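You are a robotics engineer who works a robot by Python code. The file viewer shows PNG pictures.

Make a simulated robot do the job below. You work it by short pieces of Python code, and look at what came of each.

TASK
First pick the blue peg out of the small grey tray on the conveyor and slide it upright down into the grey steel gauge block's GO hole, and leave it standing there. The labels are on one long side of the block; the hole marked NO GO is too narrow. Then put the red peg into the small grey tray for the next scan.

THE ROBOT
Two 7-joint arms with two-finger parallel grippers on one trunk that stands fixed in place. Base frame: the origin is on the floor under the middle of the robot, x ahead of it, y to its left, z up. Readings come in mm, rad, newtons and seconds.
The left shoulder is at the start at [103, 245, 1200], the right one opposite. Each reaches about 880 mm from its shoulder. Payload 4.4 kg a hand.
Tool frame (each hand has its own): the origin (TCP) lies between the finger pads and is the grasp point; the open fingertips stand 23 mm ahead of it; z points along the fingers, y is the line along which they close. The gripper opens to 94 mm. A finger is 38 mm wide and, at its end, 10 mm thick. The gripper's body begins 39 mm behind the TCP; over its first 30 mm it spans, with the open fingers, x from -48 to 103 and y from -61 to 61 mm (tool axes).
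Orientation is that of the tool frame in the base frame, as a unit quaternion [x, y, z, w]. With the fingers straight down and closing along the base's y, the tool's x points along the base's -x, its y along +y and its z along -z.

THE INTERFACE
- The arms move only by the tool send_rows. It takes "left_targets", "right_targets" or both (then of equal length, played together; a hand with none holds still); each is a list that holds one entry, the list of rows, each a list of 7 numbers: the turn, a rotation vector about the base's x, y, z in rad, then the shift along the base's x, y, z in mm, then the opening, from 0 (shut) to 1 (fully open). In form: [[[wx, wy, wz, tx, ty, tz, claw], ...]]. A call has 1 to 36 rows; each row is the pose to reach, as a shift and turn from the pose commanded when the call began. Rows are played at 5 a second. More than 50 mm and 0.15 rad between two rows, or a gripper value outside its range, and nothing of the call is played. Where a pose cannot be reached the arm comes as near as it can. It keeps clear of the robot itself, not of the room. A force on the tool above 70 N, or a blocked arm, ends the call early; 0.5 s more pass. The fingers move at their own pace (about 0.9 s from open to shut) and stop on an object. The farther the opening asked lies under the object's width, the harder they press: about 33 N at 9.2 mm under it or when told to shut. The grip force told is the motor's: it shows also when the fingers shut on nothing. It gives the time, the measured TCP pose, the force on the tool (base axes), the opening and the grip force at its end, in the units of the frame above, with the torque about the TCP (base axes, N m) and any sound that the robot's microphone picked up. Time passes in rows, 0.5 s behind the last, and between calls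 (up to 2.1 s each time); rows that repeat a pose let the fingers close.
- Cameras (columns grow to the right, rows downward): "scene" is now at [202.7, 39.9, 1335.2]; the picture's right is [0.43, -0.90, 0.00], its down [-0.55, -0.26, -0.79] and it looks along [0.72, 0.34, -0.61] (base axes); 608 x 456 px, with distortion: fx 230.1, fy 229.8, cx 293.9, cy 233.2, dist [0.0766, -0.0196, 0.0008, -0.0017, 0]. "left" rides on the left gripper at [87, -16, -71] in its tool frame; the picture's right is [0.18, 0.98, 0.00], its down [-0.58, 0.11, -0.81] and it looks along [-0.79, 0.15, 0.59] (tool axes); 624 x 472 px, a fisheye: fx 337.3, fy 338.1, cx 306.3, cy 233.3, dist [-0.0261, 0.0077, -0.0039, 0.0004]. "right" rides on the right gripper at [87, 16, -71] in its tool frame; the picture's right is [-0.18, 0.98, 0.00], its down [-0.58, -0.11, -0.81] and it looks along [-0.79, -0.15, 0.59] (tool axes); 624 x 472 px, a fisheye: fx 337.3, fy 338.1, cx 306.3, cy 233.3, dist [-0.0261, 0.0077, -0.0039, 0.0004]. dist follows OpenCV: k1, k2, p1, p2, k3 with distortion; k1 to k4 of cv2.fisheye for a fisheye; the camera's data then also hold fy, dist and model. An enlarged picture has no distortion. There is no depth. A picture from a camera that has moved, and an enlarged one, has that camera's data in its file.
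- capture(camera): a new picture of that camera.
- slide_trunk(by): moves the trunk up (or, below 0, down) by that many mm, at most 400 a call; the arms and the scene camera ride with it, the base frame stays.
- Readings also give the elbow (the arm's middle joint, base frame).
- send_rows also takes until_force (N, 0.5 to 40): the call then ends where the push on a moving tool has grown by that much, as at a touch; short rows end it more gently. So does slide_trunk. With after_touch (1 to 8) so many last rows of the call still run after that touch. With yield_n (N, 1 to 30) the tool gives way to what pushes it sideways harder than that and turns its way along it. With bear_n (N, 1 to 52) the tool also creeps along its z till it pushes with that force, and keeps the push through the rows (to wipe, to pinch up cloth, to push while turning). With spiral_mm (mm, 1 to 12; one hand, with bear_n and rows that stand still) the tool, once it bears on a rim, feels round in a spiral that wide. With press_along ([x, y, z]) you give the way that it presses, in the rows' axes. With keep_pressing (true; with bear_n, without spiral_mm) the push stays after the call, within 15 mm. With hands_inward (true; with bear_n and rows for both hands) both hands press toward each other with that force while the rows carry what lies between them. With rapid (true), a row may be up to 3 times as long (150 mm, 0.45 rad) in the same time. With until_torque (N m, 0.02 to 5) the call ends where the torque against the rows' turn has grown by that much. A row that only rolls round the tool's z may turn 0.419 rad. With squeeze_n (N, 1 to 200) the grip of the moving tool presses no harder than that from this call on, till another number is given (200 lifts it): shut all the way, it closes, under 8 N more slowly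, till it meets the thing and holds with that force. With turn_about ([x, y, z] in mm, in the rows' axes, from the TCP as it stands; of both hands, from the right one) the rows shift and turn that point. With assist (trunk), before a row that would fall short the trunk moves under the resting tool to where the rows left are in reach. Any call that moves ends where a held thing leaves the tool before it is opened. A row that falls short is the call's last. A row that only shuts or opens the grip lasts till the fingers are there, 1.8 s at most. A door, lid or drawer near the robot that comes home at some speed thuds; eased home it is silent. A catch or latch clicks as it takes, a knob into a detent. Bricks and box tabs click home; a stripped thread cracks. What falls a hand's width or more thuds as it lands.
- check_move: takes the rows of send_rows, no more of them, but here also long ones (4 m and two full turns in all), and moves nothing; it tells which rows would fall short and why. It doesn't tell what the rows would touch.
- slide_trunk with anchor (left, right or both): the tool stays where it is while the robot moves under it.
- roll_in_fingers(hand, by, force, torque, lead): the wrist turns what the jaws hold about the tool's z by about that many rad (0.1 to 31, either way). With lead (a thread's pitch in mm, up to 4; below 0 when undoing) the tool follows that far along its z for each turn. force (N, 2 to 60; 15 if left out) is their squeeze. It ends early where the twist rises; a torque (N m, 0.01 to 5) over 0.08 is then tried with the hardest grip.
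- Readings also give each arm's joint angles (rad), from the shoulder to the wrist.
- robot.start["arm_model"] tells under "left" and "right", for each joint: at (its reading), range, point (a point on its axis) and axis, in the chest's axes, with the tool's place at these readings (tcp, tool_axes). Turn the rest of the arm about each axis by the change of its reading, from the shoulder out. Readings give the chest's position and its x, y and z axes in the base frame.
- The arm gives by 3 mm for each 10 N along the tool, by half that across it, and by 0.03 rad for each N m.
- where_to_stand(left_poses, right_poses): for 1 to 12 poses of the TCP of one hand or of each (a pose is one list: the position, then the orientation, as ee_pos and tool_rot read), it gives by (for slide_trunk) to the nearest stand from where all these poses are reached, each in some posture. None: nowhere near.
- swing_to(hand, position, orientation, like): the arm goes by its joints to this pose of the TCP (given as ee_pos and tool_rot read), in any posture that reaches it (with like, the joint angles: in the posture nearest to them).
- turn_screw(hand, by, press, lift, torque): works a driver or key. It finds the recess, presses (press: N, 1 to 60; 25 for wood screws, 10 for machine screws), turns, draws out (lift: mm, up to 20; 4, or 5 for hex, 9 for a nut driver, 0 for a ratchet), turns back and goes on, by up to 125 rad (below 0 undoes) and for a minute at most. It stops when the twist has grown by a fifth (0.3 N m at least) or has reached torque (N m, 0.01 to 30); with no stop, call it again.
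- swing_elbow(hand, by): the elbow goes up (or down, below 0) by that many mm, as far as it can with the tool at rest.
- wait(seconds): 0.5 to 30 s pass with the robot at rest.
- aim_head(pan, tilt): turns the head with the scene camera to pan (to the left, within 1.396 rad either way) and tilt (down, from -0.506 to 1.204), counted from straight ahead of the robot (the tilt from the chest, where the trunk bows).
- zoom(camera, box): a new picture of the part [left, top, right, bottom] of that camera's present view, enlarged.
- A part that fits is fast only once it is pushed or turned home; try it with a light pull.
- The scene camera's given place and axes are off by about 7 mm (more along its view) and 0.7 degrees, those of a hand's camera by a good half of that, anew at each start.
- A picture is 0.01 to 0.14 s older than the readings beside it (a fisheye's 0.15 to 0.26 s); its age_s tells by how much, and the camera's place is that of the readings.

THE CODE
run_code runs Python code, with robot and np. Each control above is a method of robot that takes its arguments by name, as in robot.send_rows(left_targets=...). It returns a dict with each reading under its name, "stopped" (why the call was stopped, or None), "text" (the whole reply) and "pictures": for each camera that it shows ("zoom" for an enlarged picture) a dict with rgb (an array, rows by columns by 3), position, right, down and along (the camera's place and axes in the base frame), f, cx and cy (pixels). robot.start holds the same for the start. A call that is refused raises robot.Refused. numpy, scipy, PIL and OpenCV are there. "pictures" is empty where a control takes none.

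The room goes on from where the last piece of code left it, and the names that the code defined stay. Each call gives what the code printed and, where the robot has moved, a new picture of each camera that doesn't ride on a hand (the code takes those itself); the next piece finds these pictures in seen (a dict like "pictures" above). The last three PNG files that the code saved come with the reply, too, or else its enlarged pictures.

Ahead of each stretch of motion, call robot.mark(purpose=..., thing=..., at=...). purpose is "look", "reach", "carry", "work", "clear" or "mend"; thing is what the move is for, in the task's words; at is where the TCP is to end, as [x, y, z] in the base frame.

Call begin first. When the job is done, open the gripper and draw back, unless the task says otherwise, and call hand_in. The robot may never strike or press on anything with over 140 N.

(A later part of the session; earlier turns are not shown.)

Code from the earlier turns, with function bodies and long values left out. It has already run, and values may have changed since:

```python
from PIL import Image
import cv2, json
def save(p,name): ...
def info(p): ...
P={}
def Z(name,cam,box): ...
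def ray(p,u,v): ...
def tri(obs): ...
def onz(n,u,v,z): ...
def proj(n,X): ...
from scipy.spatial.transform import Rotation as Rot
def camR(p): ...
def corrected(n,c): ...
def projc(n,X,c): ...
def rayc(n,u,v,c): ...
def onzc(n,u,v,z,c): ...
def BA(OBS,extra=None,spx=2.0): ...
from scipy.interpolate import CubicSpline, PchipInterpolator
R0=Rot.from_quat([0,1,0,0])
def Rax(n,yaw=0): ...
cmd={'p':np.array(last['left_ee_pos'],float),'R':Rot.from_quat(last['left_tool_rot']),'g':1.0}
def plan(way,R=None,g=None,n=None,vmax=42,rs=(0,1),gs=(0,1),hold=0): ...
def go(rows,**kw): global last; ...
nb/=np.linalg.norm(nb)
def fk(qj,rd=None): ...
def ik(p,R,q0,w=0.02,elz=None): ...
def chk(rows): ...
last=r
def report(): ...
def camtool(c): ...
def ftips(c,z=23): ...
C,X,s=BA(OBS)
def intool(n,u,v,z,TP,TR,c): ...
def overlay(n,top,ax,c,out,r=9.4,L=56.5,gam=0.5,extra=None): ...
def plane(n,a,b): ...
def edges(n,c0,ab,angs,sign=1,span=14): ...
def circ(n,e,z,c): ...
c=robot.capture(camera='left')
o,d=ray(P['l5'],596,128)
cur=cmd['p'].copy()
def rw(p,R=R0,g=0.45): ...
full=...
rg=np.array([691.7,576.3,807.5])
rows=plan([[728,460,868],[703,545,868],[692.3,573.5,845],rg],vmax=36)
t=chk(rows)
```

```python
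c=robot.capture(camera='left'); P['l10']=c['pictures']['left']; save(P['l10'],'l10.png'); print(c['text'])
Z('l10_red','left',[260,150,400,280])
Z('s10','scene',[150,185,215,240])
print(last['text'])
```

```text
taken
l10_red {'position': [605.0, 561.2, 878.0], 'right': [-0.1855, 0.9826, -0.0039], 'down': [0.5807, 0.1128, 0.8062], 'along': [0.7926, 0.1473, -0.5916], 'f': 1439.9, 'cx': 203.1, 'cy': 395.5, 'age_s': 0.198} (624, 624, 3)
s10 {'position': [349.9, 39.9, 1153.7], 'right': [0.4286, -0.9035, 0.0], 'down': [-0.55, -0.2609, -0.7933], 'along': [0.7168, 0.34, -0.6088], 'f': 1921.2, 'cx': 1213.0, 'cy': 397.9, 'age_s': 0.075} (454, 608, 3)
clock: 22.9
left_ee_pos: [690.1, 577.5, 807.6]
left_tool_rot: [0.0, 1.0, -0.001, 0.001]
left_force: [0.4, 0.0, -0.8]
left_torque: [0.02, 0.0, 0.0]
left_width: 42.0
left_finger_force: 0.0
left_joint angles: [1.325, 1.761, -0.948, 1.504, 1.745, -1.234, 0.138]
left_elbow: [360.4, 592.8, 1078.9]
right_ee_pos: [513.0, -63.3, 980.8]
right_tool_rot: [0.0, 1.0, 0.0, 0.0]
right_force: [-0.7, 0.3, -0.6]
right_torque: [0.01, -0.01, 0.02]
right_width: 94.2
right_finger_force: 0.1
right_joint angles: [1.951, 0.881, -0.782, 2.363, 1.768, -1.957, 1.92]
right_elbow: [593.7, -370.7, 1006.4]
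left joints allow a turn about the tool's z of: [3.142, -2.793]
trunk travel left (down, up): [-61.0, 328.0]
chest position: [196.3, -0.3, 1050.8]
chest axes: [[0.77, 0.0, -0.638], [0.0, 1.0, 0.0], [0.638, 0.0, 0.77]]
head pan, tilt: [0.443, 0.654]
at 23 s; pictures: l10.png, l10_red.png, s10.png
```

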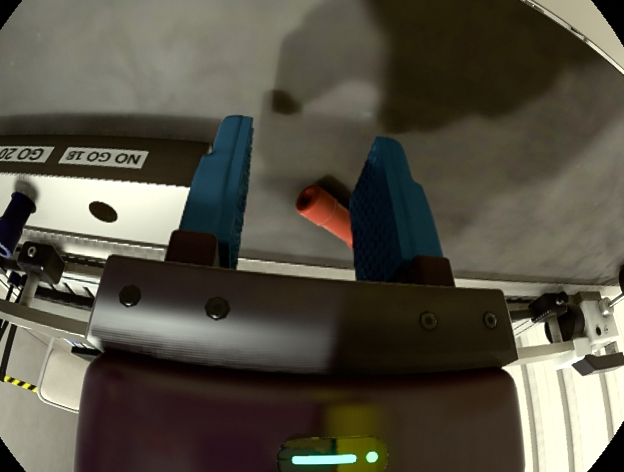

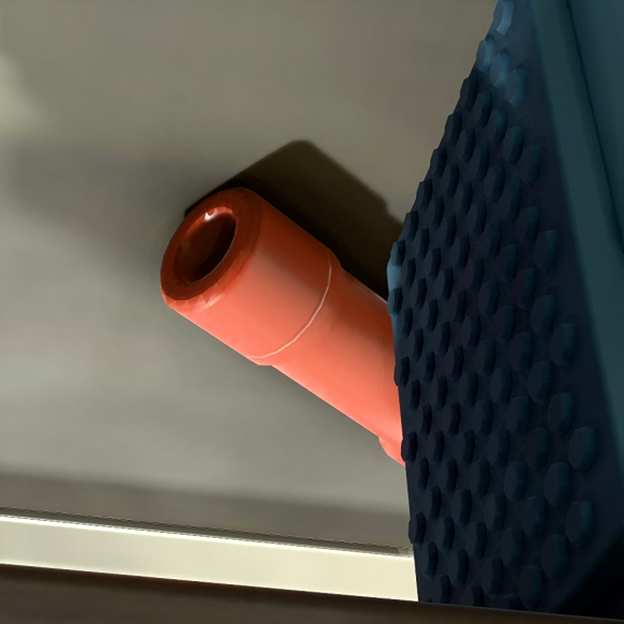

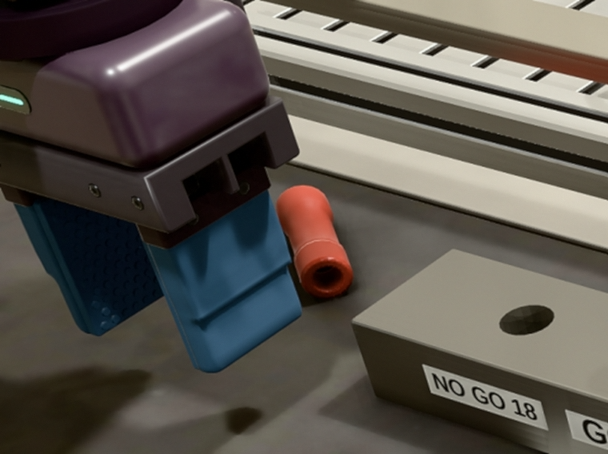

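```python
zb=747.9
print('end from hand',onzc('l10_red',205,245,zb+9.3,C),'from scene',onzc('s10',326,275,zb+9.3,C))
print('tri',tri([('l10_red',205,245),('s10',326,275)]))
print('far end scene',onzc('s10',302,204,zb+9.5,C))
# side lines in the hand picture
def axis_from(n,l1,l2,z):
    m1,o=plane(n,*l1); m2,_=plane(n,*l2); 
    a=np.cross(m1,m2); a/=np.linalg.norm(a); h1=np.cross(m1,[0,0,1]); h2=np.cross(m2,[0,0,1])
    return a,h1/np.linalg.norm(h1),h2/np.linalg.norm(h2)
print(axis_from('l10_red',((170,305),(380,436)),((255,193),(386,301)),0))
top=(onzc('l10_red',205,245,zb+9.3,C)); 
for ang in [45]:
    a=np.array([np.cos(np.radians(ang)),np.sin(np.radians(ang)),0])
def overlay2(n,top,a,out):
    im=cv2.resize(np.asarray(P[n]['rgb']).astype(np.uint8),None,fx=1.5,fy=1.5,interpolation=cv2.INTER_CUBIC); k=1.5
    e1=np.array([0,0,1.]); e2=np.cross(a,e1)
    for h in [0,14,42.5,56.5]:
        for t in np.linspace(0,2*np.pi,40):
            u,v=projc(n,top+a*h+9.3*(np.cos(t)*e1+np.sin(t)*e2),C); cv2.circle(im,(int((u+.5)*k),int((v+.5)*k)),1,(0,255,0),-1)
    Image.fromarray(im).save(out)
overlay2('l10_red',top,a,'o1.png'); overlay2('s10',top,a,'o2.png')
```

```text
end from hand [735.404 584.435 757.2  ] from scene [752.474 591.383 757.2  ]
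tri (array([739.3, 586.1, 757.7]), [2.7, 2.7])
far end scene [785.954 637.391 757.4  ]
(array([ 0.718,  0.641, -0.272]), array([-0.556, -0.831,  0.   ]), array([-0.611, -0.791,  0.   ]))
at 23 s; pictures: o1.png, o2.png
```

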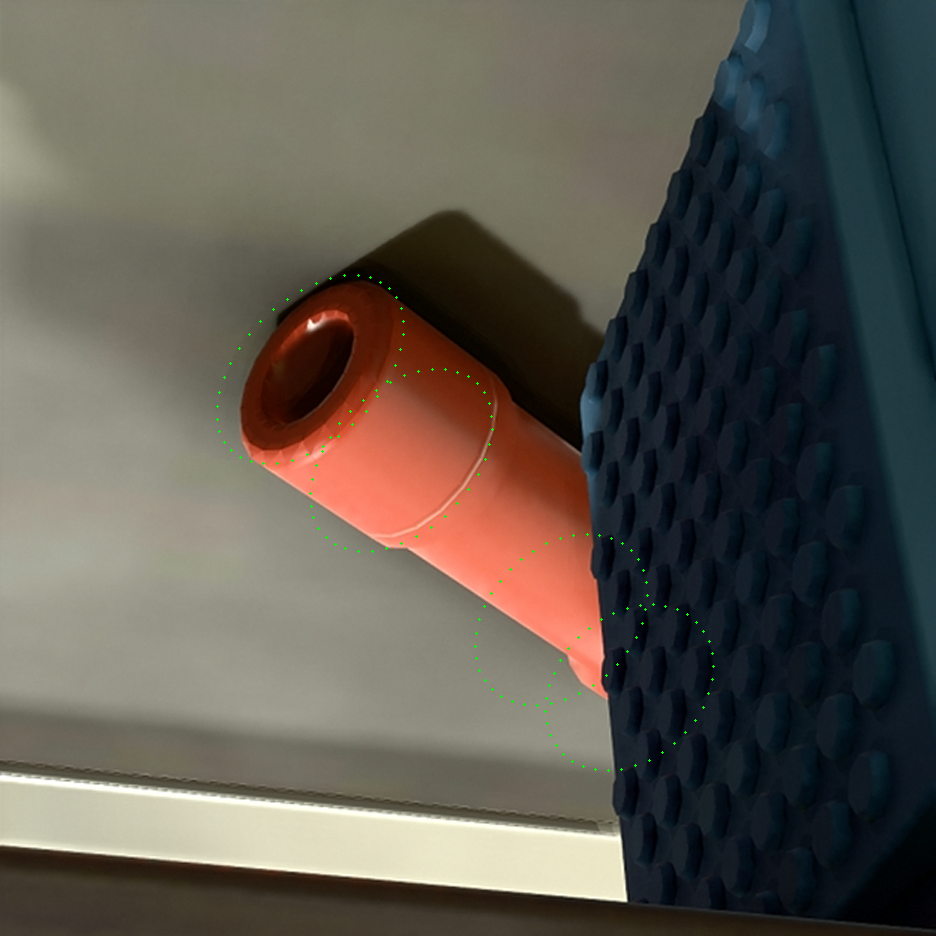

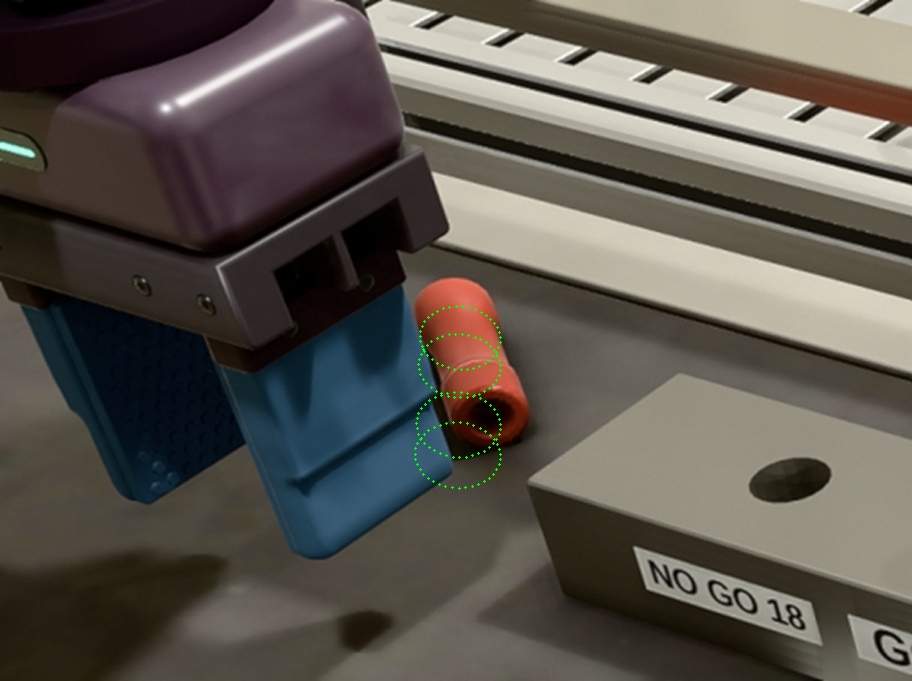

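```python
r=robot.wait(seconds=1.5); last=r; print(r['text'][:300])
c=robot.capture(camera='left'); P['l11']=c['pictures']['left']; save(P['l11'],'l11.png')
Z('s11','scene',[140,175,260,265])
```

```text
clock: 24.4
left_ee_pos: [690.2, 577.5, 807.6]
left_tool_rot: [0.0, 1.0, -0.001, 0.001]
left_force: [0.1, 0.2, 0.3]
left_mean force: [0.06, -0.02, -0.18]
left_torque: [0.02, 0.02, 0.03]
left_width: 42.0
left_finger_force: 0.1
left_joint angles: [1.325, 1.761, -0.948, 1.506, 1.745, -1.234, 0.14]
left
s11 {'position': [350.0, 39.9, 1153.7], 'right': [0.4286, -0.9035, 0.0], 'down': [-0.5501, -0.261, -0.7933], 'along': [0.7167, 0.34, -0.6088], 'f': 1165.8, 'cx': 766.9, 'cy': 293.6, 'age_s': 0.077} (454, 608, 3)
at 24 s; pictures: scene, l11.png, s11.png
```

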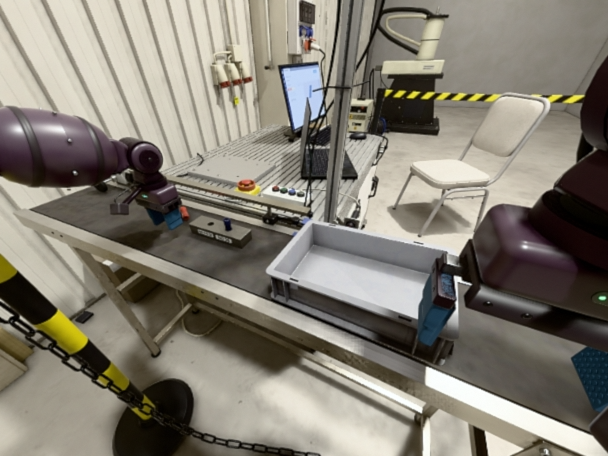

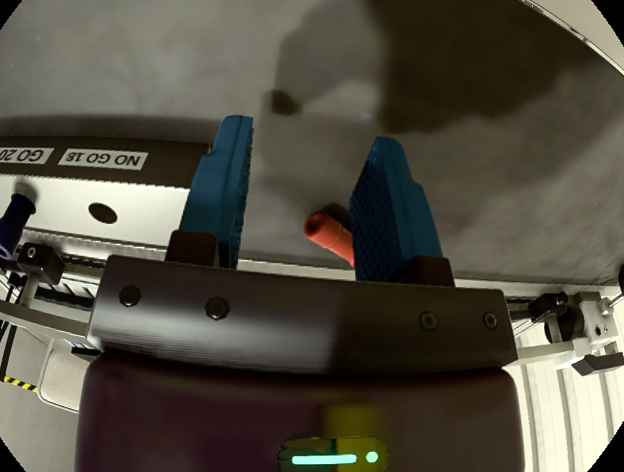

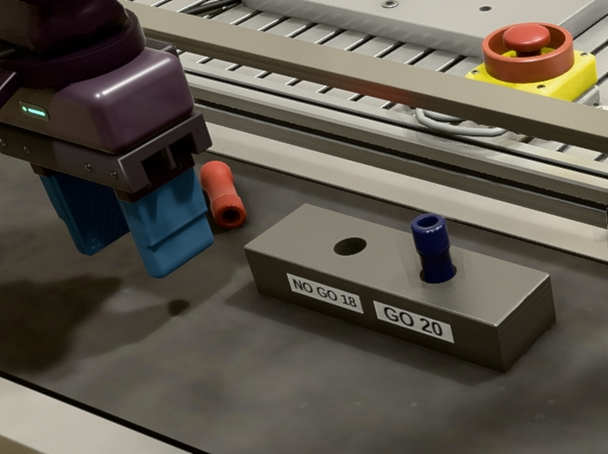

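```python
Z('l11_red','left',[280,180,390,290])
Z('s11_red','scene',[165,190,205,232])
Z('s11_wide','scene',[100,150,260,260])
```

```text
l11_red {'position': [605.0, 561.1, 878.0], 'right': [-0.1855, 0.9826, -0.0036], 'down': [0.5808, 0.1126, 0.8062], 'along': [0.7926, 0.1475, -0.5916], 'f': 1857.3, 'cx': 147.1, 'cy': 301.9, 'age_s': 0.2} (624, 624, 3)
s11_red {'position': [350.0, 39.9, 1153.7], 'right': [0.4286, -0.9035, 0.0], 'down': [-0.5501, -0.261, -0.7933], 'along': [0.7167, 0.34, -0.6088], 'f': 2516.8, 'cx': 1471.3, 'cy': 467.2, 'age_s': 0.077} (454, 608, 3)
s11_wide {'position': [350.0, 39.9, 1153.7], 'right': [0.4286, -0.9035, 0.0], 'down': [-0.5501, -0.261, -0.7933], 'along': [0.7167, 0.34, -0.6088], 'f': 921.1, 'cx': 741.8, 'cy': 338.7, 'age_s': 0.077} (454, 608, 3)
at 24 s; pictures: l11_red.png, s11_red.png, s11_wide.png
```

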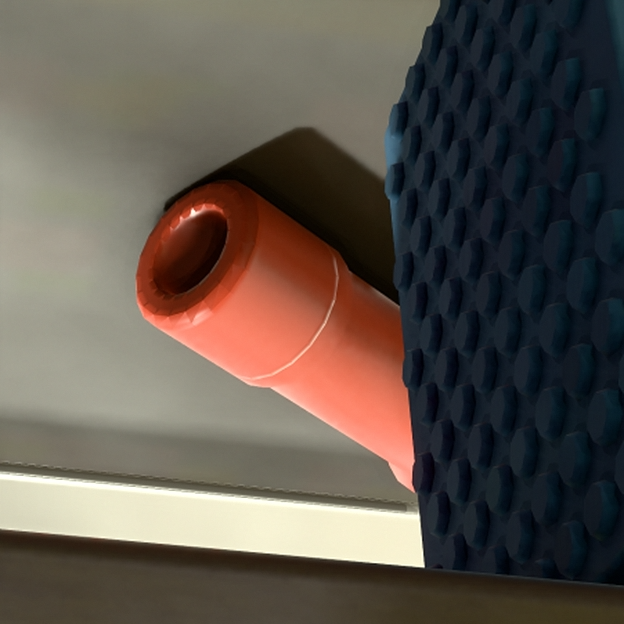

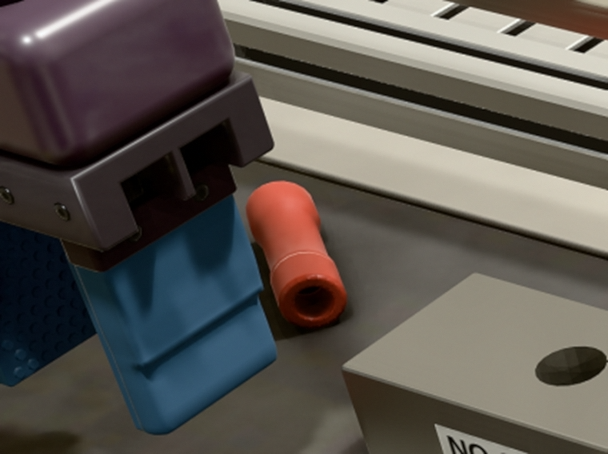

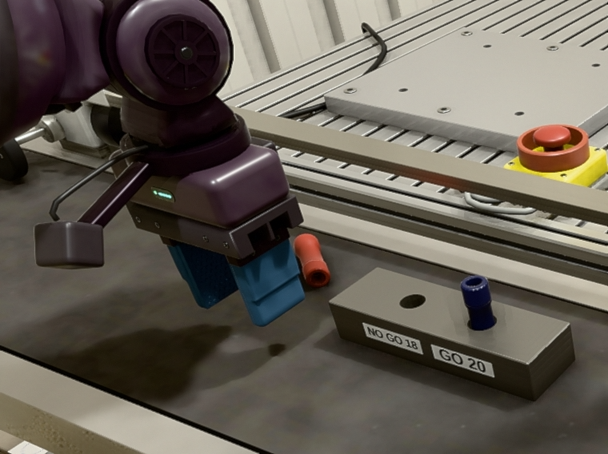

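```python
th=onzc('l11_red',189,251,zb+9.2,C); ts=onzc('s11_red',313,301,zb+9.2,C)
print('end from hand',th,'from scene',ts, 'far end scene',onzc('s11_red',281,205,zb+9.5,C))
print(axis_from('l11_red',((143,318),(392,463)),((245,184),(398,304)),0))
print('belt far edge',onzc('l11_red',0,465,zb,C),onzc('l11_red',410,507,zb,C),onzc('s11_red',260,160,zb,C),onzc('s11_red',608,257,zb,C))
ang=54; a=np.array([np.cos(np.radians(ang)),np.sin(np.radians(ang)),0])
overlay2('l11_red',th,a,'o1.png'); overlay2('s11_red',ts,a,'o2.png')
# guide rail: edges in the first views
for nm,sa,la in [('near lower',((210,0),(608,118)),((0,514),(624,588))),('near upper',((255,0),(608,90)),((0,538),(624,610))),('far upper',((340,0),(608,66)),((0,565),(520,622)))]:
    m1,o1=plane('s_blk',*sa); m2,o2=plane('l_blk',*la)
    print(nm,np.linalg.solve(np.array([m1,m2,[0,1,0]]),[m1@o1,m2@o2,600]))
```

```text
end from hand [756.654 592.617 757.1  ] from scene [755.041 592.58  757.1  ] far end scene [789.869 640.113 757.4  ]
(array([ 0.739,  0.619, -0.268]), array([-0.559, -0.829,  0.   ]), array([-0.621, -0.784,  0.   ]))
belt far edge [818.762 579.661 747.9  ] [818.772 636.717 747.9  ] [817.952 681.318 747.9  ] [818.763 543.268 747.9  ]
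near lower [992.074 600.    688.647]
near upper [720.045 600.    919.534]
far upper [814.998 600.    860.838]
at 24 s; pictures: o1.png, o2.png
```

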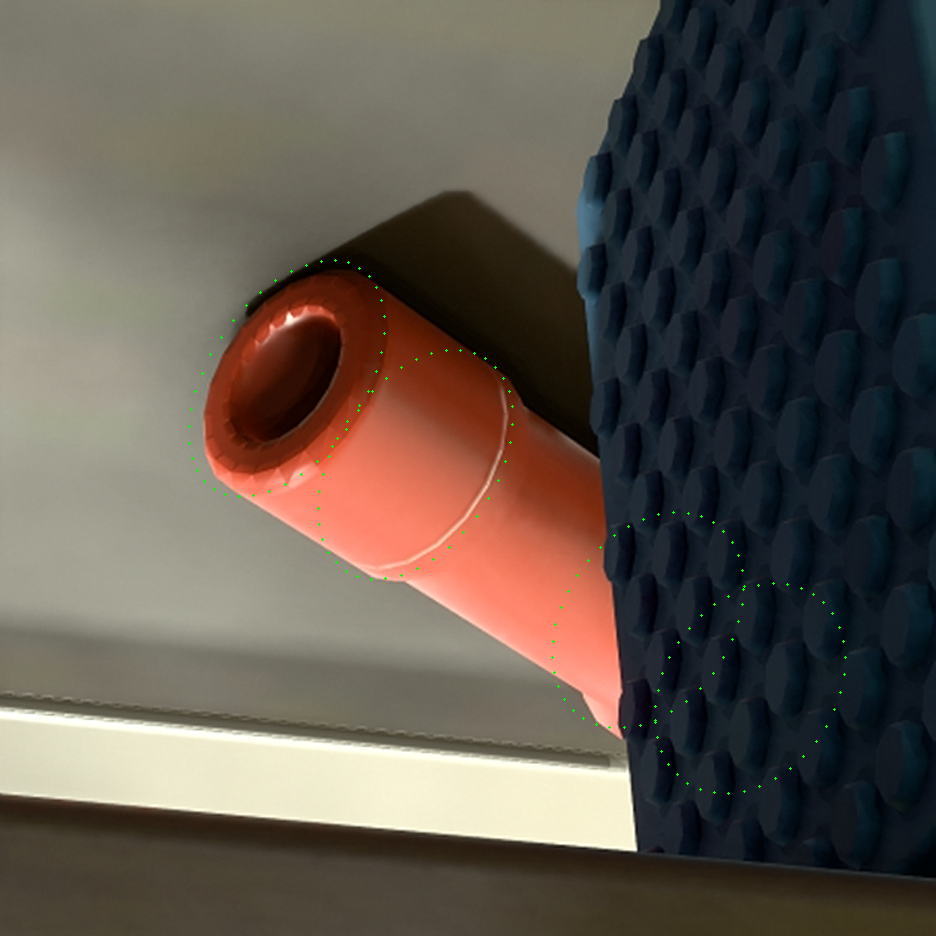

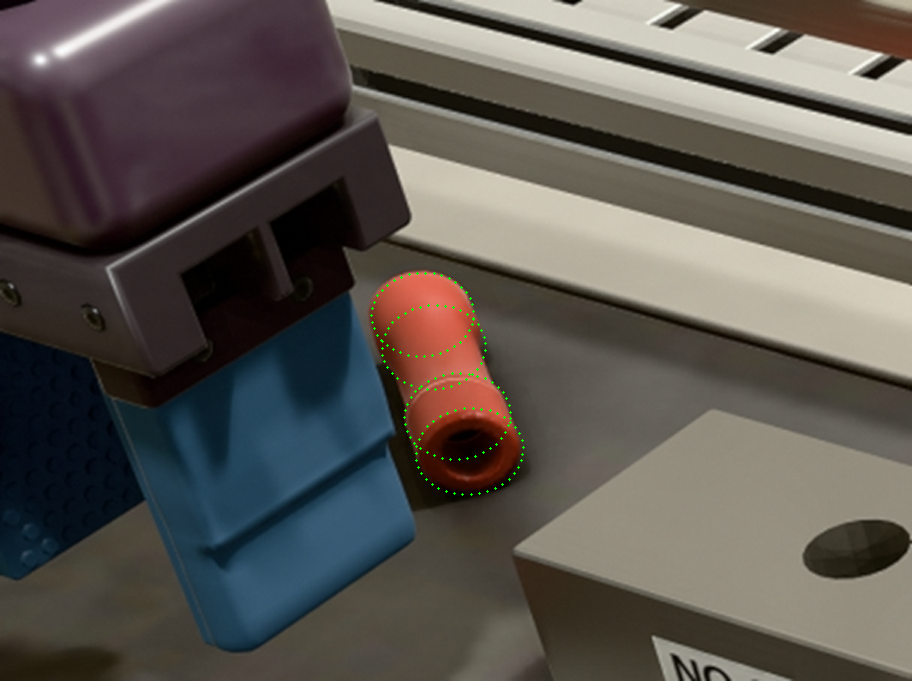

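```python
Z('s11_rail','scene',[255,195,320,240])
def bigcrop(n,box,k,out):
    im=Image.fromarray(np.asarray(P[n]['rgb']).astype(np.uint8)).crop(box); im.resize((im.width*k,im.height*k),Image.BICUBIC).save(out)
bigcrop('l5',(0,140,260,320),4,'c1.png'); bigcrop('l5',(400,200,624,340),4,'c2.png')
```

```text
s11_rail {'position': [350.0, 39.9, 1153.7], 'right': [0.4286, -0.9035, 0.0], 'down': [-0.5501, -0.261, -0.7933], 'along': [0.7167, 0.34, -0.6088], 'f': 2156.7, 'cx': 363.5, 'cy': 374.0, 'age_s': 0.077} (454, 608, 3)
at 24 s; pictures: s11_rail.png, c1.png, c2.png
```

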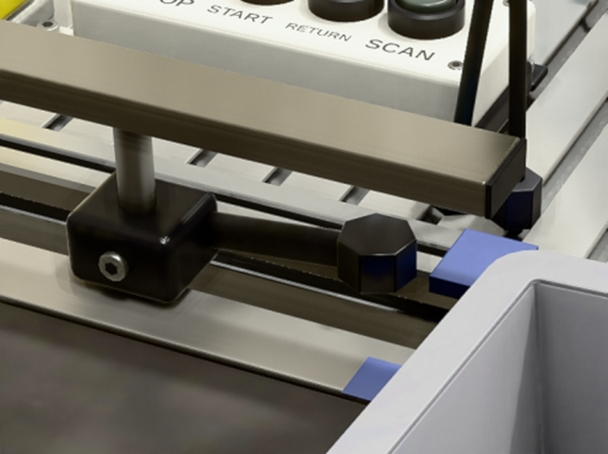

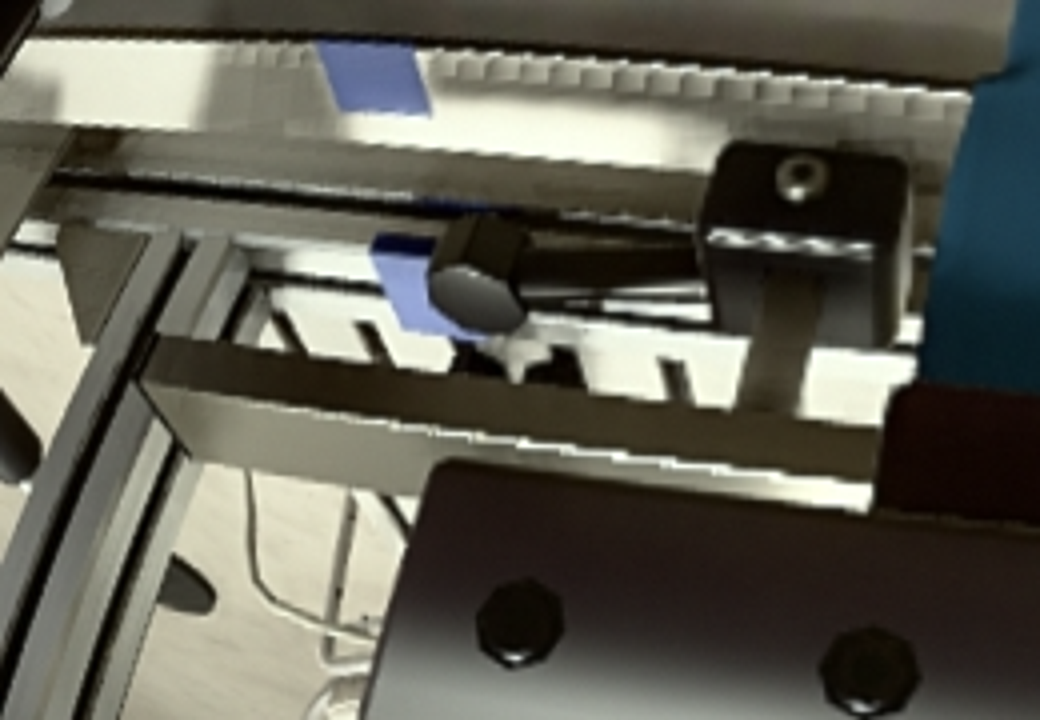

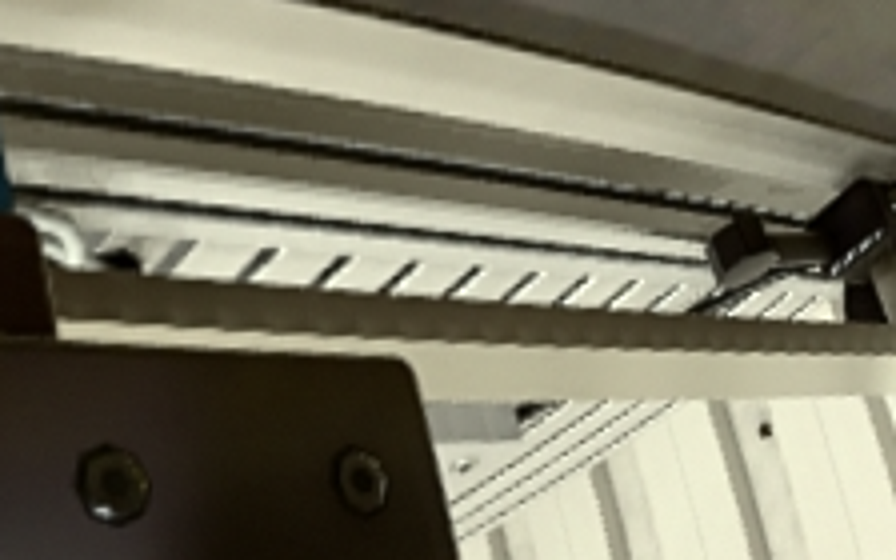

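```python
print(tri([('s11_rail',487,180),('l5',34.3,235)]),tri([('s11_rail',487,218),('l5',39.5,224)]))
o,d=ray(P['l5'],400+700/4,200+345/4); print('rail upper edge further left',o+d*(838-o[0])/d[0])
top=np.array([756.3,592.6,757.1]); a=np.array([np.cos(np.radians(54)),np.sin(np.radians(54)),0]); Zv=np.array([0,0,1.])
def frame(zt,xt): return Rot.from_matrix(np.array([xt,np.cross(zt,xt),zt]).T)
def box(x0,x1,y0,y1,z0,z1,n=9): return np.array([[x,y,z] for x in np.linspace(x0,x1,n) for y in np.linspace(y0,y1,n) for z in np.linspace(z0,z1,4)])
HB=np.vstack([box(-48,48,-61,61,-110,-39),box(48,108,-42,10,-100,-45),box(-19,19,-36,36,-39,23)])
def boxdist(W,lo,hi): return np.linalg.norm(np.maximum(np.maximum(np.array(lo)-W,W-np.array(hi)),0),axis=1).min()
qn=np.array(last['left_joint angles'])
def test(p,R):
    W=p+R.apply(HB); x,e,el=ik(p,R,qn,elz=1030)
    return dict(belt=round(W[:,2].min()-zb,1),block=round(boxdist(W,[712,362,740],[763,532,779]),1),rail=round(boxdist(W,[832,200,740],[870,1200,830]),1),ikerr=round(e,1),q=np.round(x,2).tolist(),el=np.round(el).tolist())
for th_ in [0,15,25]:
    t=np.radians(th_); R=frame(-np.cos(t)*Zv+np.sin(t)*a,-np.cos(t)*a-np.sin(t)*Zv)
    p=top+a*(28 if th_==0 else 8); p[2]=zb+3+23*np.cos(t)+18*np.sin(t); print('cam low',th_,p,test(p,R))
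for th_ in [30,40,45,50]:
    t=np.radians(th_); R=frame(-np.cos(t)*Zv+np.sin(t)*a,np.cos(t)*a+np.sin(t)*Zv)
    p=top+a*3; p[2]=zb+3+23*np.cos(t)+18*np.sin(t); print('cam high',th_,p,test(p,R))
```

```text
(array([839.1, 232.7, 821.8]), [0.4, 0.4]) (array([839.2, 232. , 810.2]), [1.5, 1.5])
rail upper edge further left [838.    714.687 820.963]
cam low 0 [772.758 615.252 773.9  ] {'belt': np.float64(3.0), 'block': np.float64(39.9), 'rail': np.float64(0.0), 'ikerr': np.float64(0.0), 'q': [1.64, 1.5, -1.23, 1.02, 1.75, -1.28, 0.85], 'el': [444.0, 555.0, 1030.0]}
cam low 15 [761.002 599.072 777.775] {'belt': np.float64(2.7), 'block': np.float64(14.3), 'rail': np.float64(0.3), 'ikerr': np.float64(0.0), 'q': [1.39, 1.59, -0.95, 1.34, 1.4, -1.17, 1.16], 'el': [403.0, 577.0, 1030.0]}
cam low 25 [761.002 599.072 779.352] {'belt': np.float64(2.6), 'block': np.float64(0.0), 'rail': np.float64(7.6), 'ikerr': np.float64(0.0), 'q': [1.31, 1.61, -0.89, 1.45, 1.17, -1.12, 1.32], 'el': [392.0, 582.0, 1030.0]}
cam high 30 [758.063 595.027 779.819] {'belt': np.float64(2.5), 'block': np.float64(10.6), 'rail': np.float64(13.9), 'ikerr': np.float64(0.0), 'q': [1.27, 1.62, -0.86, 1.52, 1.05, -1.11, -1.72], 'el': [386.0, 585.0, 1030.0]}
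cam high 40 [758.063 595.027 780.089] {'belt': np.float64(2.4), 'block': np.float64(0.1), 'rail': np.float64(20.8), 'ikerr': np.float64(0.0), 'q': [1.25, 1.62, -0.89, 1.59, 0.82, -1.1, -1.54], 'el': [382.0, 586.0, 1030.0]}
cam high 45 [758.063 595.027 779.891] {'belt': np.float64(2.3), 'block': np.float64(0.0), 'rail': np.float64(23.8), 'ikerr': np.float64(0.0), 'q': [1.26, 1.63, -0.93, 1.62, 0.7, -1.11, -1.45], 'el': [383.0, 586.0, 1030.0]}
cam high 50 [758.063 595.027 779.473] {'belt': np.float64(2.2), 'block': np.float64(0.0), 'rail': np.float64(26.5), 'ikerr': np.float64(0.0), 'q': [1.27, 1.62, -0.98, 1.64, 0.59, -1.12, -1.36], 'el': [384.0, 586.0, 1030.0]}
at 24 s; pictures: none, as the robot has not moved
```

```python
TCP=np.array([691.3,576.8,807.6])
def ony(n,u,v,y):
    o,d=rayc(n,u,v,C); return o+d*(y-o[1])/d[1]
for nm,u,v in [('hous near bot',100,250),('hous far bot',275,147)]: print(nm,onzc('s11_red',u,v,846.6,C)-TCP)
for nm,u,v in [('tip near',150,432),('tip far',277,360)]: print(nm,onzc('s11_red',u,v,784.6,C)-TCP)
Z('s11_hand','scene',[100,140,190,235])
Z('s11_rhand','scene',[440,170,608,370])
Z('s11_tray','scene',[255,205,470,370])
```

```text
hous near bot [-31.778 -49.734  39.   ]
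hous far bot [ 19.111 -50.55   39.   ]
tip near [-24.653 -29.961 -23.   ]
tip far [ 11.445 -34.773 -23.   ]
s11_hand {'position': [350.0, 39.9, 1153.7], 'right': [0.4286, -0.9035, 0.0], 'down': [-0.5501, -0.261, -0.7933], 'along': [0.7167, 0.34, -0.6088], 'f': 1126.4, 'cx': 1005.5, 'cy': 445.8, 'age_s': 0.077} (454, 608, 3)
s11_rhand {'position': [350.0, 39.9, 1153.7], 'right': [0.4286, -0.9035, 0.0], 'down': [-0.5501, -0.261, -0.7933], 'along': [0.7167, 0.34, -0.6088], 'f': 542.1, 'cx': -95.1, 'cy': 145.1, 'age_s': 0.077} (454, 608, 3)
s11_tray {'position': [350.0, 39.9, 1153.7], 'right': [0.4286, -0.9035, 0.0], 'down': [-0.5501, -0.261, -0.7933], 'along': [0.7167, 0.34, -0.6088], 'f': 647.6, 'cx': 118.5, 'cy': 79.0, 'age_s': 0.077} (454, 608, 3)
at 24 s; pictures: s11_hand.png, s11_rhand.png, s11_tray.png
```

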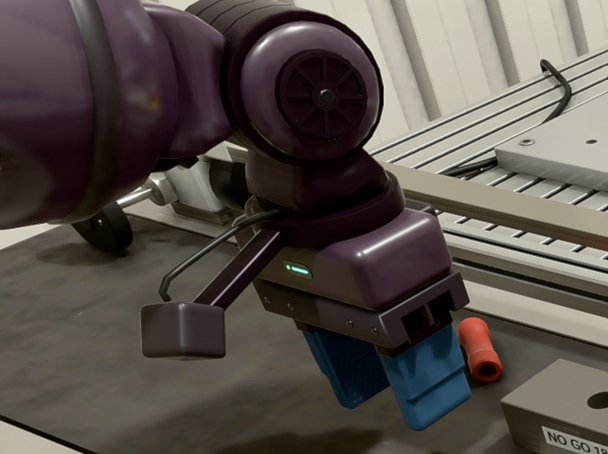

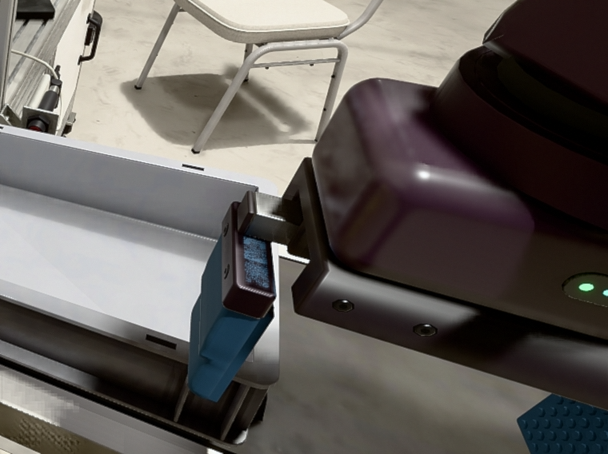

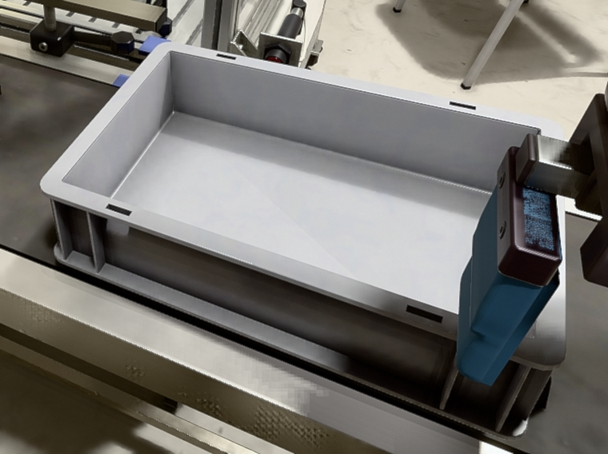

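```python
def Rht(psi,th):
    h=np.array([np.cos(np.radians(psi)),np.sin(np.radians(psi)),0]); t=np.radians(th)
    return frame(-np.cos(t)*Zv+np.sin(t)*h,np.cos(t)*h+np.sin(t)*Zv)
def cyl(r,z0,z1): return np.array([[r*np.cos(t),r*np.sin(t),z] for t in np.linspace(0,2*np.pi,24) for z in np.linspace(z0,z1,5)])
HB=np.vstack([box(-28,28,-56,56,-90,-39,15),box(-48,0,-20,20,-90,-45),cyl(52,-215,-80),box(78,120,-38,4,-105,-56),box(-19,19,-36,36,-39,23)])
TH=44; t=np.radians(TH)
Rg=Rht(54,TH); pg=top+a*4; pg[2]=zb+2+23*np.cos(t)+18*np.sin(t); print('grasp',pg,test(pg,Rg))
Rtray=Rax(nb)*R0.inv()
Rp=Rtray*Rht(86.5,TH-90)
tl=Rtray.apply([np.cos(np.radians(86.5)),np.sin(np.radians(86.5)),0]); tw=np.cross(tl,nb)
floor0=X['blue_top']-nb*56.5
for k in ['rim_nl','rim_nr','rim_fr','fl_fr','slot_nl','slot_nr','slot_fr']: print(k,np.round([(X[k]-floor0)@v for v in (tw,tl,nb)],1))
def onfloor(n,u,v):
    o,d=rayc(n,u,v,C); return o+d*((floor0-o)@nb)/(d@nb)
print('floor far-left',np.round([(onfloor('s11_tray',175,111)-floor0)@v for v in (tw,tl,nb)],1))
pegb=Rg.inv().apply(top+a*56.5-pg); print('peg foot in tool',pegb)
foot=floor0+tl*(-72)+tw*8; pp=foot-Rp.apply(pegb); print('foot',foot,'place TCP',pp, Rp.apply(Rg.inv().apply(a)))
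W=(pp+Rp.apply(HB)-floor0)@np.array([tw,tl,nb]).T; low=W[W[:,2]<72]; print('hand below rim level: min',low.min(0),'max',low.max(0))
print(test(pp,Rp))
def rw(p,R,g=0.45): return [float(v) for v in np.r_[(R*cmd['R'].inv()).as_rotvec(),np.array(p)-cmd['p'],g]]
full=[rw([715,583,840],Rht(140,12)),rw([745,592,840],Rht(90,30)),rw(pg+[0,0,45],Rg),rw(pg,Rg),rw(pg+[0,0,70],Rg),rw([725,480,900],Rht(62,25)),rw([705,300,935],Rht(72,-5)),rw([697,130,940],Rht(82,-35)),rw(pp+nb*90,Rp),rw(pp,Rp)]
print(chk(full))
```

```text
grasp [758.651 595.836 778.949] {'belt': np.float64(1.3), 'block': np.float64(0.0), 'rail': np.float64(26.8), 'ikerr': np.float64(0.0), 'q': [1.26, 1.62, -0.93, 1.61, 0.73, -1.1, -1.47], 'el': [383.0, 586.0, 1030.0]}
rim_nl [-77.6 118.   64.9]
rim_nr [ -77.4 -153.9   65.1]
rim_fr [  96.8 -153.9   63.8]
fl_fr [  98.8 -144.3   -3.2]
slot_nl [-85.2  70.7  64.6]
slot_nr [ -83.9 -106.7   64.1]
slot_fr [ 105.  -106.6   64.5]
floor far-left [ 96.  117.2   0. ]
peg foot in tool [22.588  0.    52.186]
foot [686.547   5.371 786.028] place TCP [688.499  31.814 836.333] [-0.012 -0.09  -0.996]
hand below rim level: min [-48.    -79.895   5.08 ] max [ 64.    108.738  71.259]
{'belt': np.float64(30.0), 'block': np.float64(176.5), 'rail': np.float64(124.3), 'ikerr': np.float64(0.0), 'q': [1.97, 1.17, -1.46, 1.9, 2.11, -0.56, -0.85], 'el': [548.0, 458.0, 1030.0]}
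every row is in reach
at 24 s; pictures: scene
```

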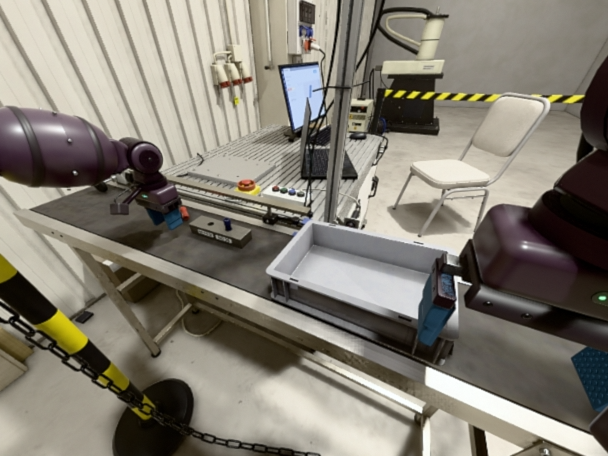

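```python
def trap(n,ramp=0.22):
    t=(np.arange(n)+0.5)/n; v=np.minimum(1,np.minimum(t,1-t)/ramp); return np.cumsum(v)/v.sum()
def pathrows(keys,n,g):
    # keys: (s, position, psi, theta, tray tilt share)
    S=[k[0] for k in keys]; f=PchipInterpolator(S,np.array([np.r_[k[1],k[2],k[3],k[4]] for k in keys])); rows=[];poses=[]
    for e in trap(n):
        v=f(min(e,1)); R=Rot.from_rotvec(Rtray.as_rotvec()*v[5])*Rht(v[3],v[4]); poses.append((v[:3],R)); rows.append(rw(v[:3],R,g))
    st_=[(np.linalg.norm(poses[i][0]-poses[i-1][0]),(poses[i][1]*poses[i-1][1].inv()).magnitude()) for i in range(1,n)]
    print('max step',np.max(st_,0)); return rows,poses
preg=pg+[0,0,45]
rows,poses=pathrows([(0,cmd['p'],180,0,0),(0.25,[703,581,834],150,7,0),(0.6,[736,590,838],104,25,0),(1,preg,54,TH,0)],23,0.45)
for p_,R_ in poses[::2]:
    W=p_+R_.apply(HB); print(np.round(p_),'low',round(W[:,2].min()),'block',round(boxdist(W,[712,362,740],[763,532,779])),'rail',round(boxdist(W,[838,200,740],[870,1200,823])))
t_=chk(rows); print(t_)
if 'every row is in reach' in t_:
    robot.mark(purpose='mend',thing='red peg, tipped over on the belt',at=[float(v) for v in pg])
    go(rows)
    c=robot.capture(camera='left'); P['l12']=c['pictures']['left']; save(P['l12'],'l12.png')
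    Z('l12_red','left',[250,30,370,170])
    Z('s12','scene',[125,160,235,250])
```

```text
max step [6.53  0.141]
[692. 576. 808.] low 785 block 10 rail 102
[693. 577. 815.] low 791 block 15 rail 101
[697. 579. 826.] low 802 block 25 rail 98
[703. 581. 834.] low 809 block 34 rail 92
[712. 584. 836.] low 810 block 38 rail 76
[724. 587. 837.] low 810 block 43 rail 63
[735. 590. 838.] low 809 block 51 rail 54
[743. 592. 837.] low 808 block 61 rail 51
[749. 594. 834.] low 804 block 60 rail 47
[755. 595. 829.] low 799 block 54 rail 38
[758. 596. 825.] low 795 block 46 rail 34
[759. 596. 824.] low 794 block 44 rail 33
every row is in reach
stopped: None
clock: 29.2
left_ee_pos: [758.2, 595.4, 824.4]
left_tool_rot: [0.826, 0.422, 0.334, -0.169]
left_force: [-0.7, -1.1, 0.2]
left_torque: [0.01, 0.0, 0.0]
left_width: 42.0
left_finger_force: 0.1
left_joint angles: [1.463, 1.71, -1.11, 1.66, 0.81, -1.11, -1.473]
left_elbow: [382.2, 586.5, 1068.6]
left joints allow a turn about the tool's z of: [1.571, -6.283]
chest position: [196.4, -0.3, 1050.8]
cmd [758.651 595.836 823.949] rot err [-0.002 -0.002  0.001]
l12_red {'position': [752.4, 615.8, 935.4], 'right': [0.8737, -0.4681, 0.1325], 'down': [-0.4855, -0.8564, 0.1757], 'along': [0.0313, -0.2178, -0.9755], 'f': 1210.3, 'cx': 295.9, 'cy': 853.1, 'age_s': 0.224} (624, 624, 3)
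s12 {'position': [349.9, 40.0, 1153.7], 'right': [0.4286, -0.9035, 0.0], 'down': [-0.5501, -0.261, -0.7933], 'along': [0.7168, 0.34, -0.6088], 'f': 1173.0, 'cx': 867.0, 'cy': 369.0, 'age_s': 0.101} (454, 608, 3)
at 29 s; pictures: scene, l12.png, l12_red.png, s12.png
```

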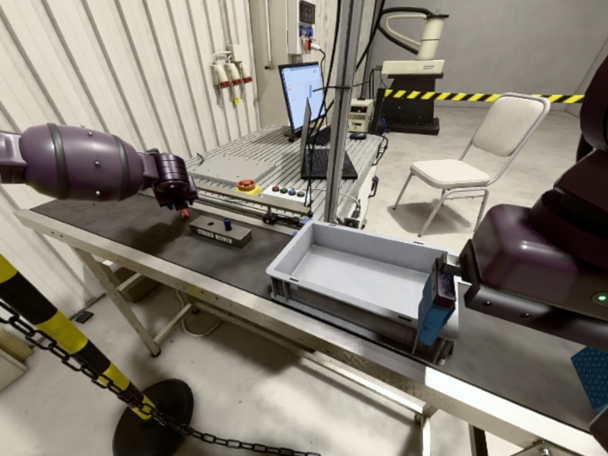

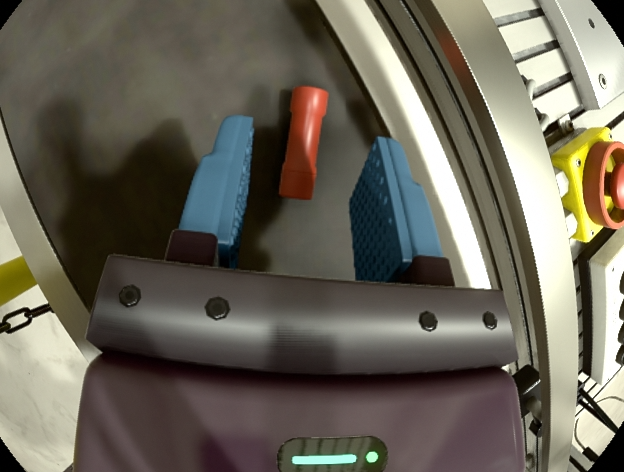

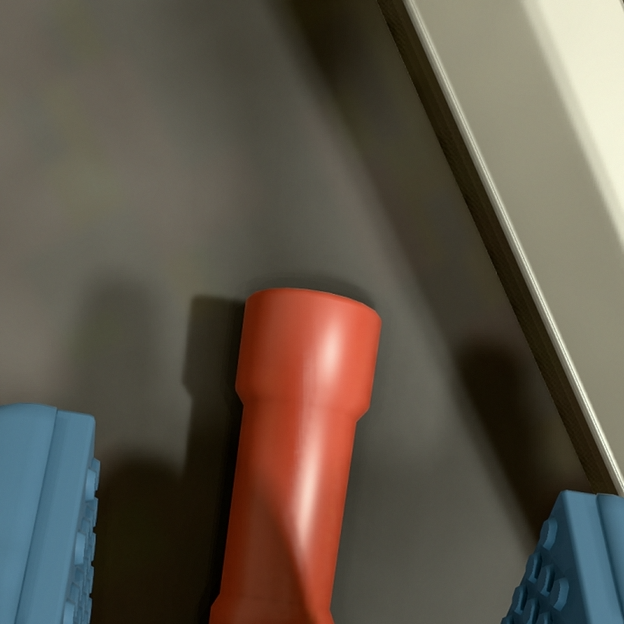

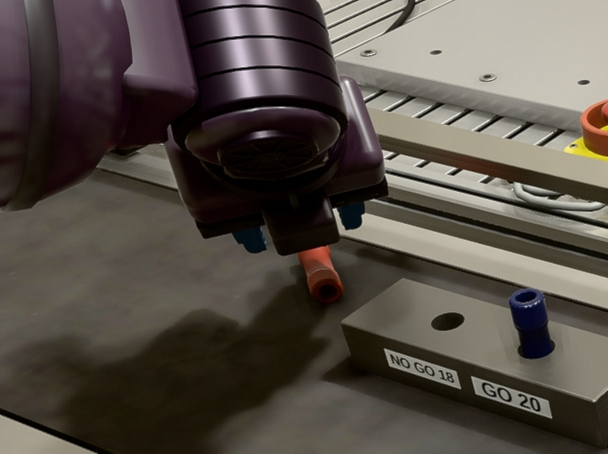

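```python
Z('s12_box','scene',[165,190,205,225])
Z('l12_red2','left',[235,75,375,215])
TP=np.array(last['left_ee_pos']); TR=Rot.from_quat(last['left_tool_rot'])
print('cam in tool',TR.inv().apply(np.array(P['l12']['position'])-TP))
def onx(n,u,v,x):
    o,d=rayc(n,u,v,C); o=TR.inv().apply(o-TP); d=TR.inv().apply(d); return o+d*(x-o[0])/d[0]
for u,v in [(279,255),(340,240),(272,225),(335,212)]: print('box',onx('s12',u,v,-48))
for u,v in [(256,254),(352,229)]: print('finger',onx('s12',u,v,-18))
for u,v in [(198,228),(205,239),(388,195)]: print('housing',onx('s12',u,v,-26))
```

```text
s12_box {'position': [349.9, 40.0, 1153.7], 'right': [0.4286, -0.9035, 0.0], 'down': [-0.5501, -0.261, -0.7933], 'along': [0.7168, 0.34, -0.6088], 'f': 3019.0, 'cx': 1704.2, 'cy': 560.5, 'age_s': 0.101} (454, 608, 3)
l12_red2 {'position': [752.4, 615.8, 935.4], 'right': [0.8737, -0.4681, 0.1325], 'down': [-0.4855, -0.8564, 0.1757], 'along': [0.0313, -0.2178, -0.9755], 'f': 1344.3, 'cx': 317.8, 'cy': 696.5, 'age_s': 0.224} (624, 624, 3)
cam in tool [ 86.513 -16.368 -70.84 ]
box [-48.    -17.898 -39.566]
box [-48.     13.337 -39.459]
box [-48.    -15.341 -88.038]
box [-48.     14.41  -85.198]
finger [-18.    -31.493  40.351]
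finger [-18.     23.604  37.603]
housing [-26.    -50.069 -47.034]
housing [-26.    -49.931 -28.27 ]
housing [-26.     45.252 -29.376]
at 29 s; pictures: s12_box.png, l12_red2.png
```

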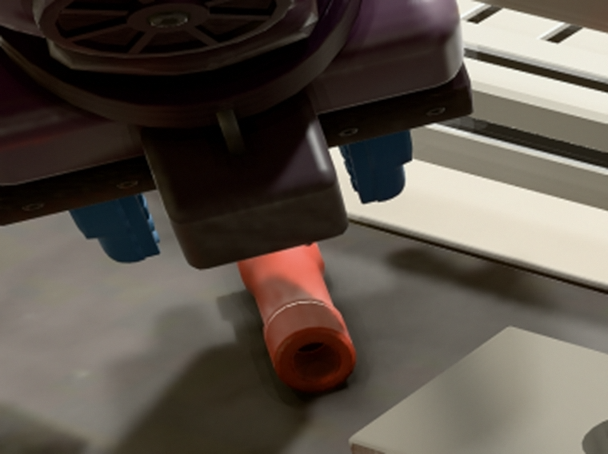

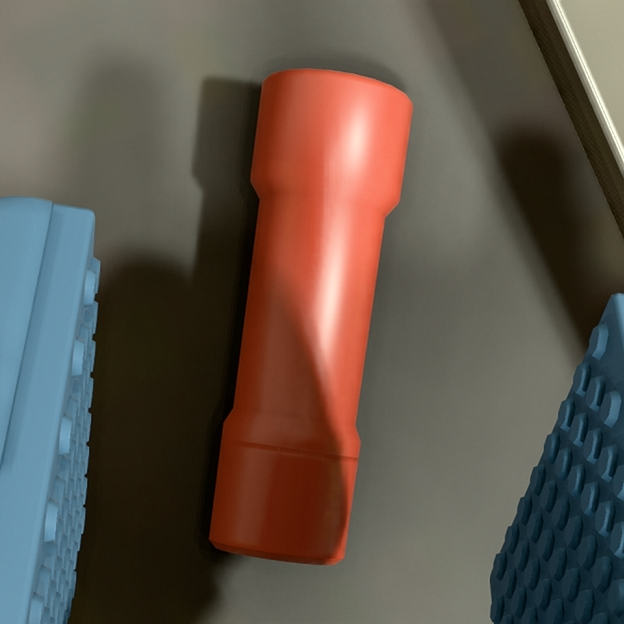

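```python
pts=[onzc('l12_red2',u,v,757.1,C) for u,v in [(261,86),(413,106),(210,542),(346,559)]]
bot_=(pts[0]+pts[1])/2; top_=(pts[2]+pts[3])/2; print(pts); print('top',top_,'bot',bot_,np.linalg.norm(bot_-top_),np.degrees(np.arctan2(*(bot_-top_)[[1,0]])), np.linalg.norm(pts[0]-pts[1]),np.linalg.norm(pts[2]-pts[3]))
overlay2('l12_red2',top,a,'o1.png'); overlay2('s12_box',top,a,'o2.png')
# finger middle in this picture's frame
camt=TR.inv().apply(np.array(P['l12']['position'])-TP)
fm=np.array([2.0,-0.5,23])+(camt-np.array([86.5,-15.6,-71.5]))
print('finger mid',fm,'lower corner',TP+TR.apply(fm+[-18.5,0,0]))
```

```text
[array([787.567, 648.63 , 757.1  ]), array([803.77 , 637.996, 757.1  ]), array([754.639, 602.151, 757.1  ]), array([769.449, 591.513, 757.1  ])]
top [762.044 596.832 757.1  ] bot [795.668 643.313 757.1  ] 57.36777364086651 54.11809769288164 19.38071594276628 18.234229576077446
finger mid [ 2.013 -1.268 23.66 ] lower corner [759.908 599.786 795.921]
at 29 s; pictures: o1.png, o2.png
```

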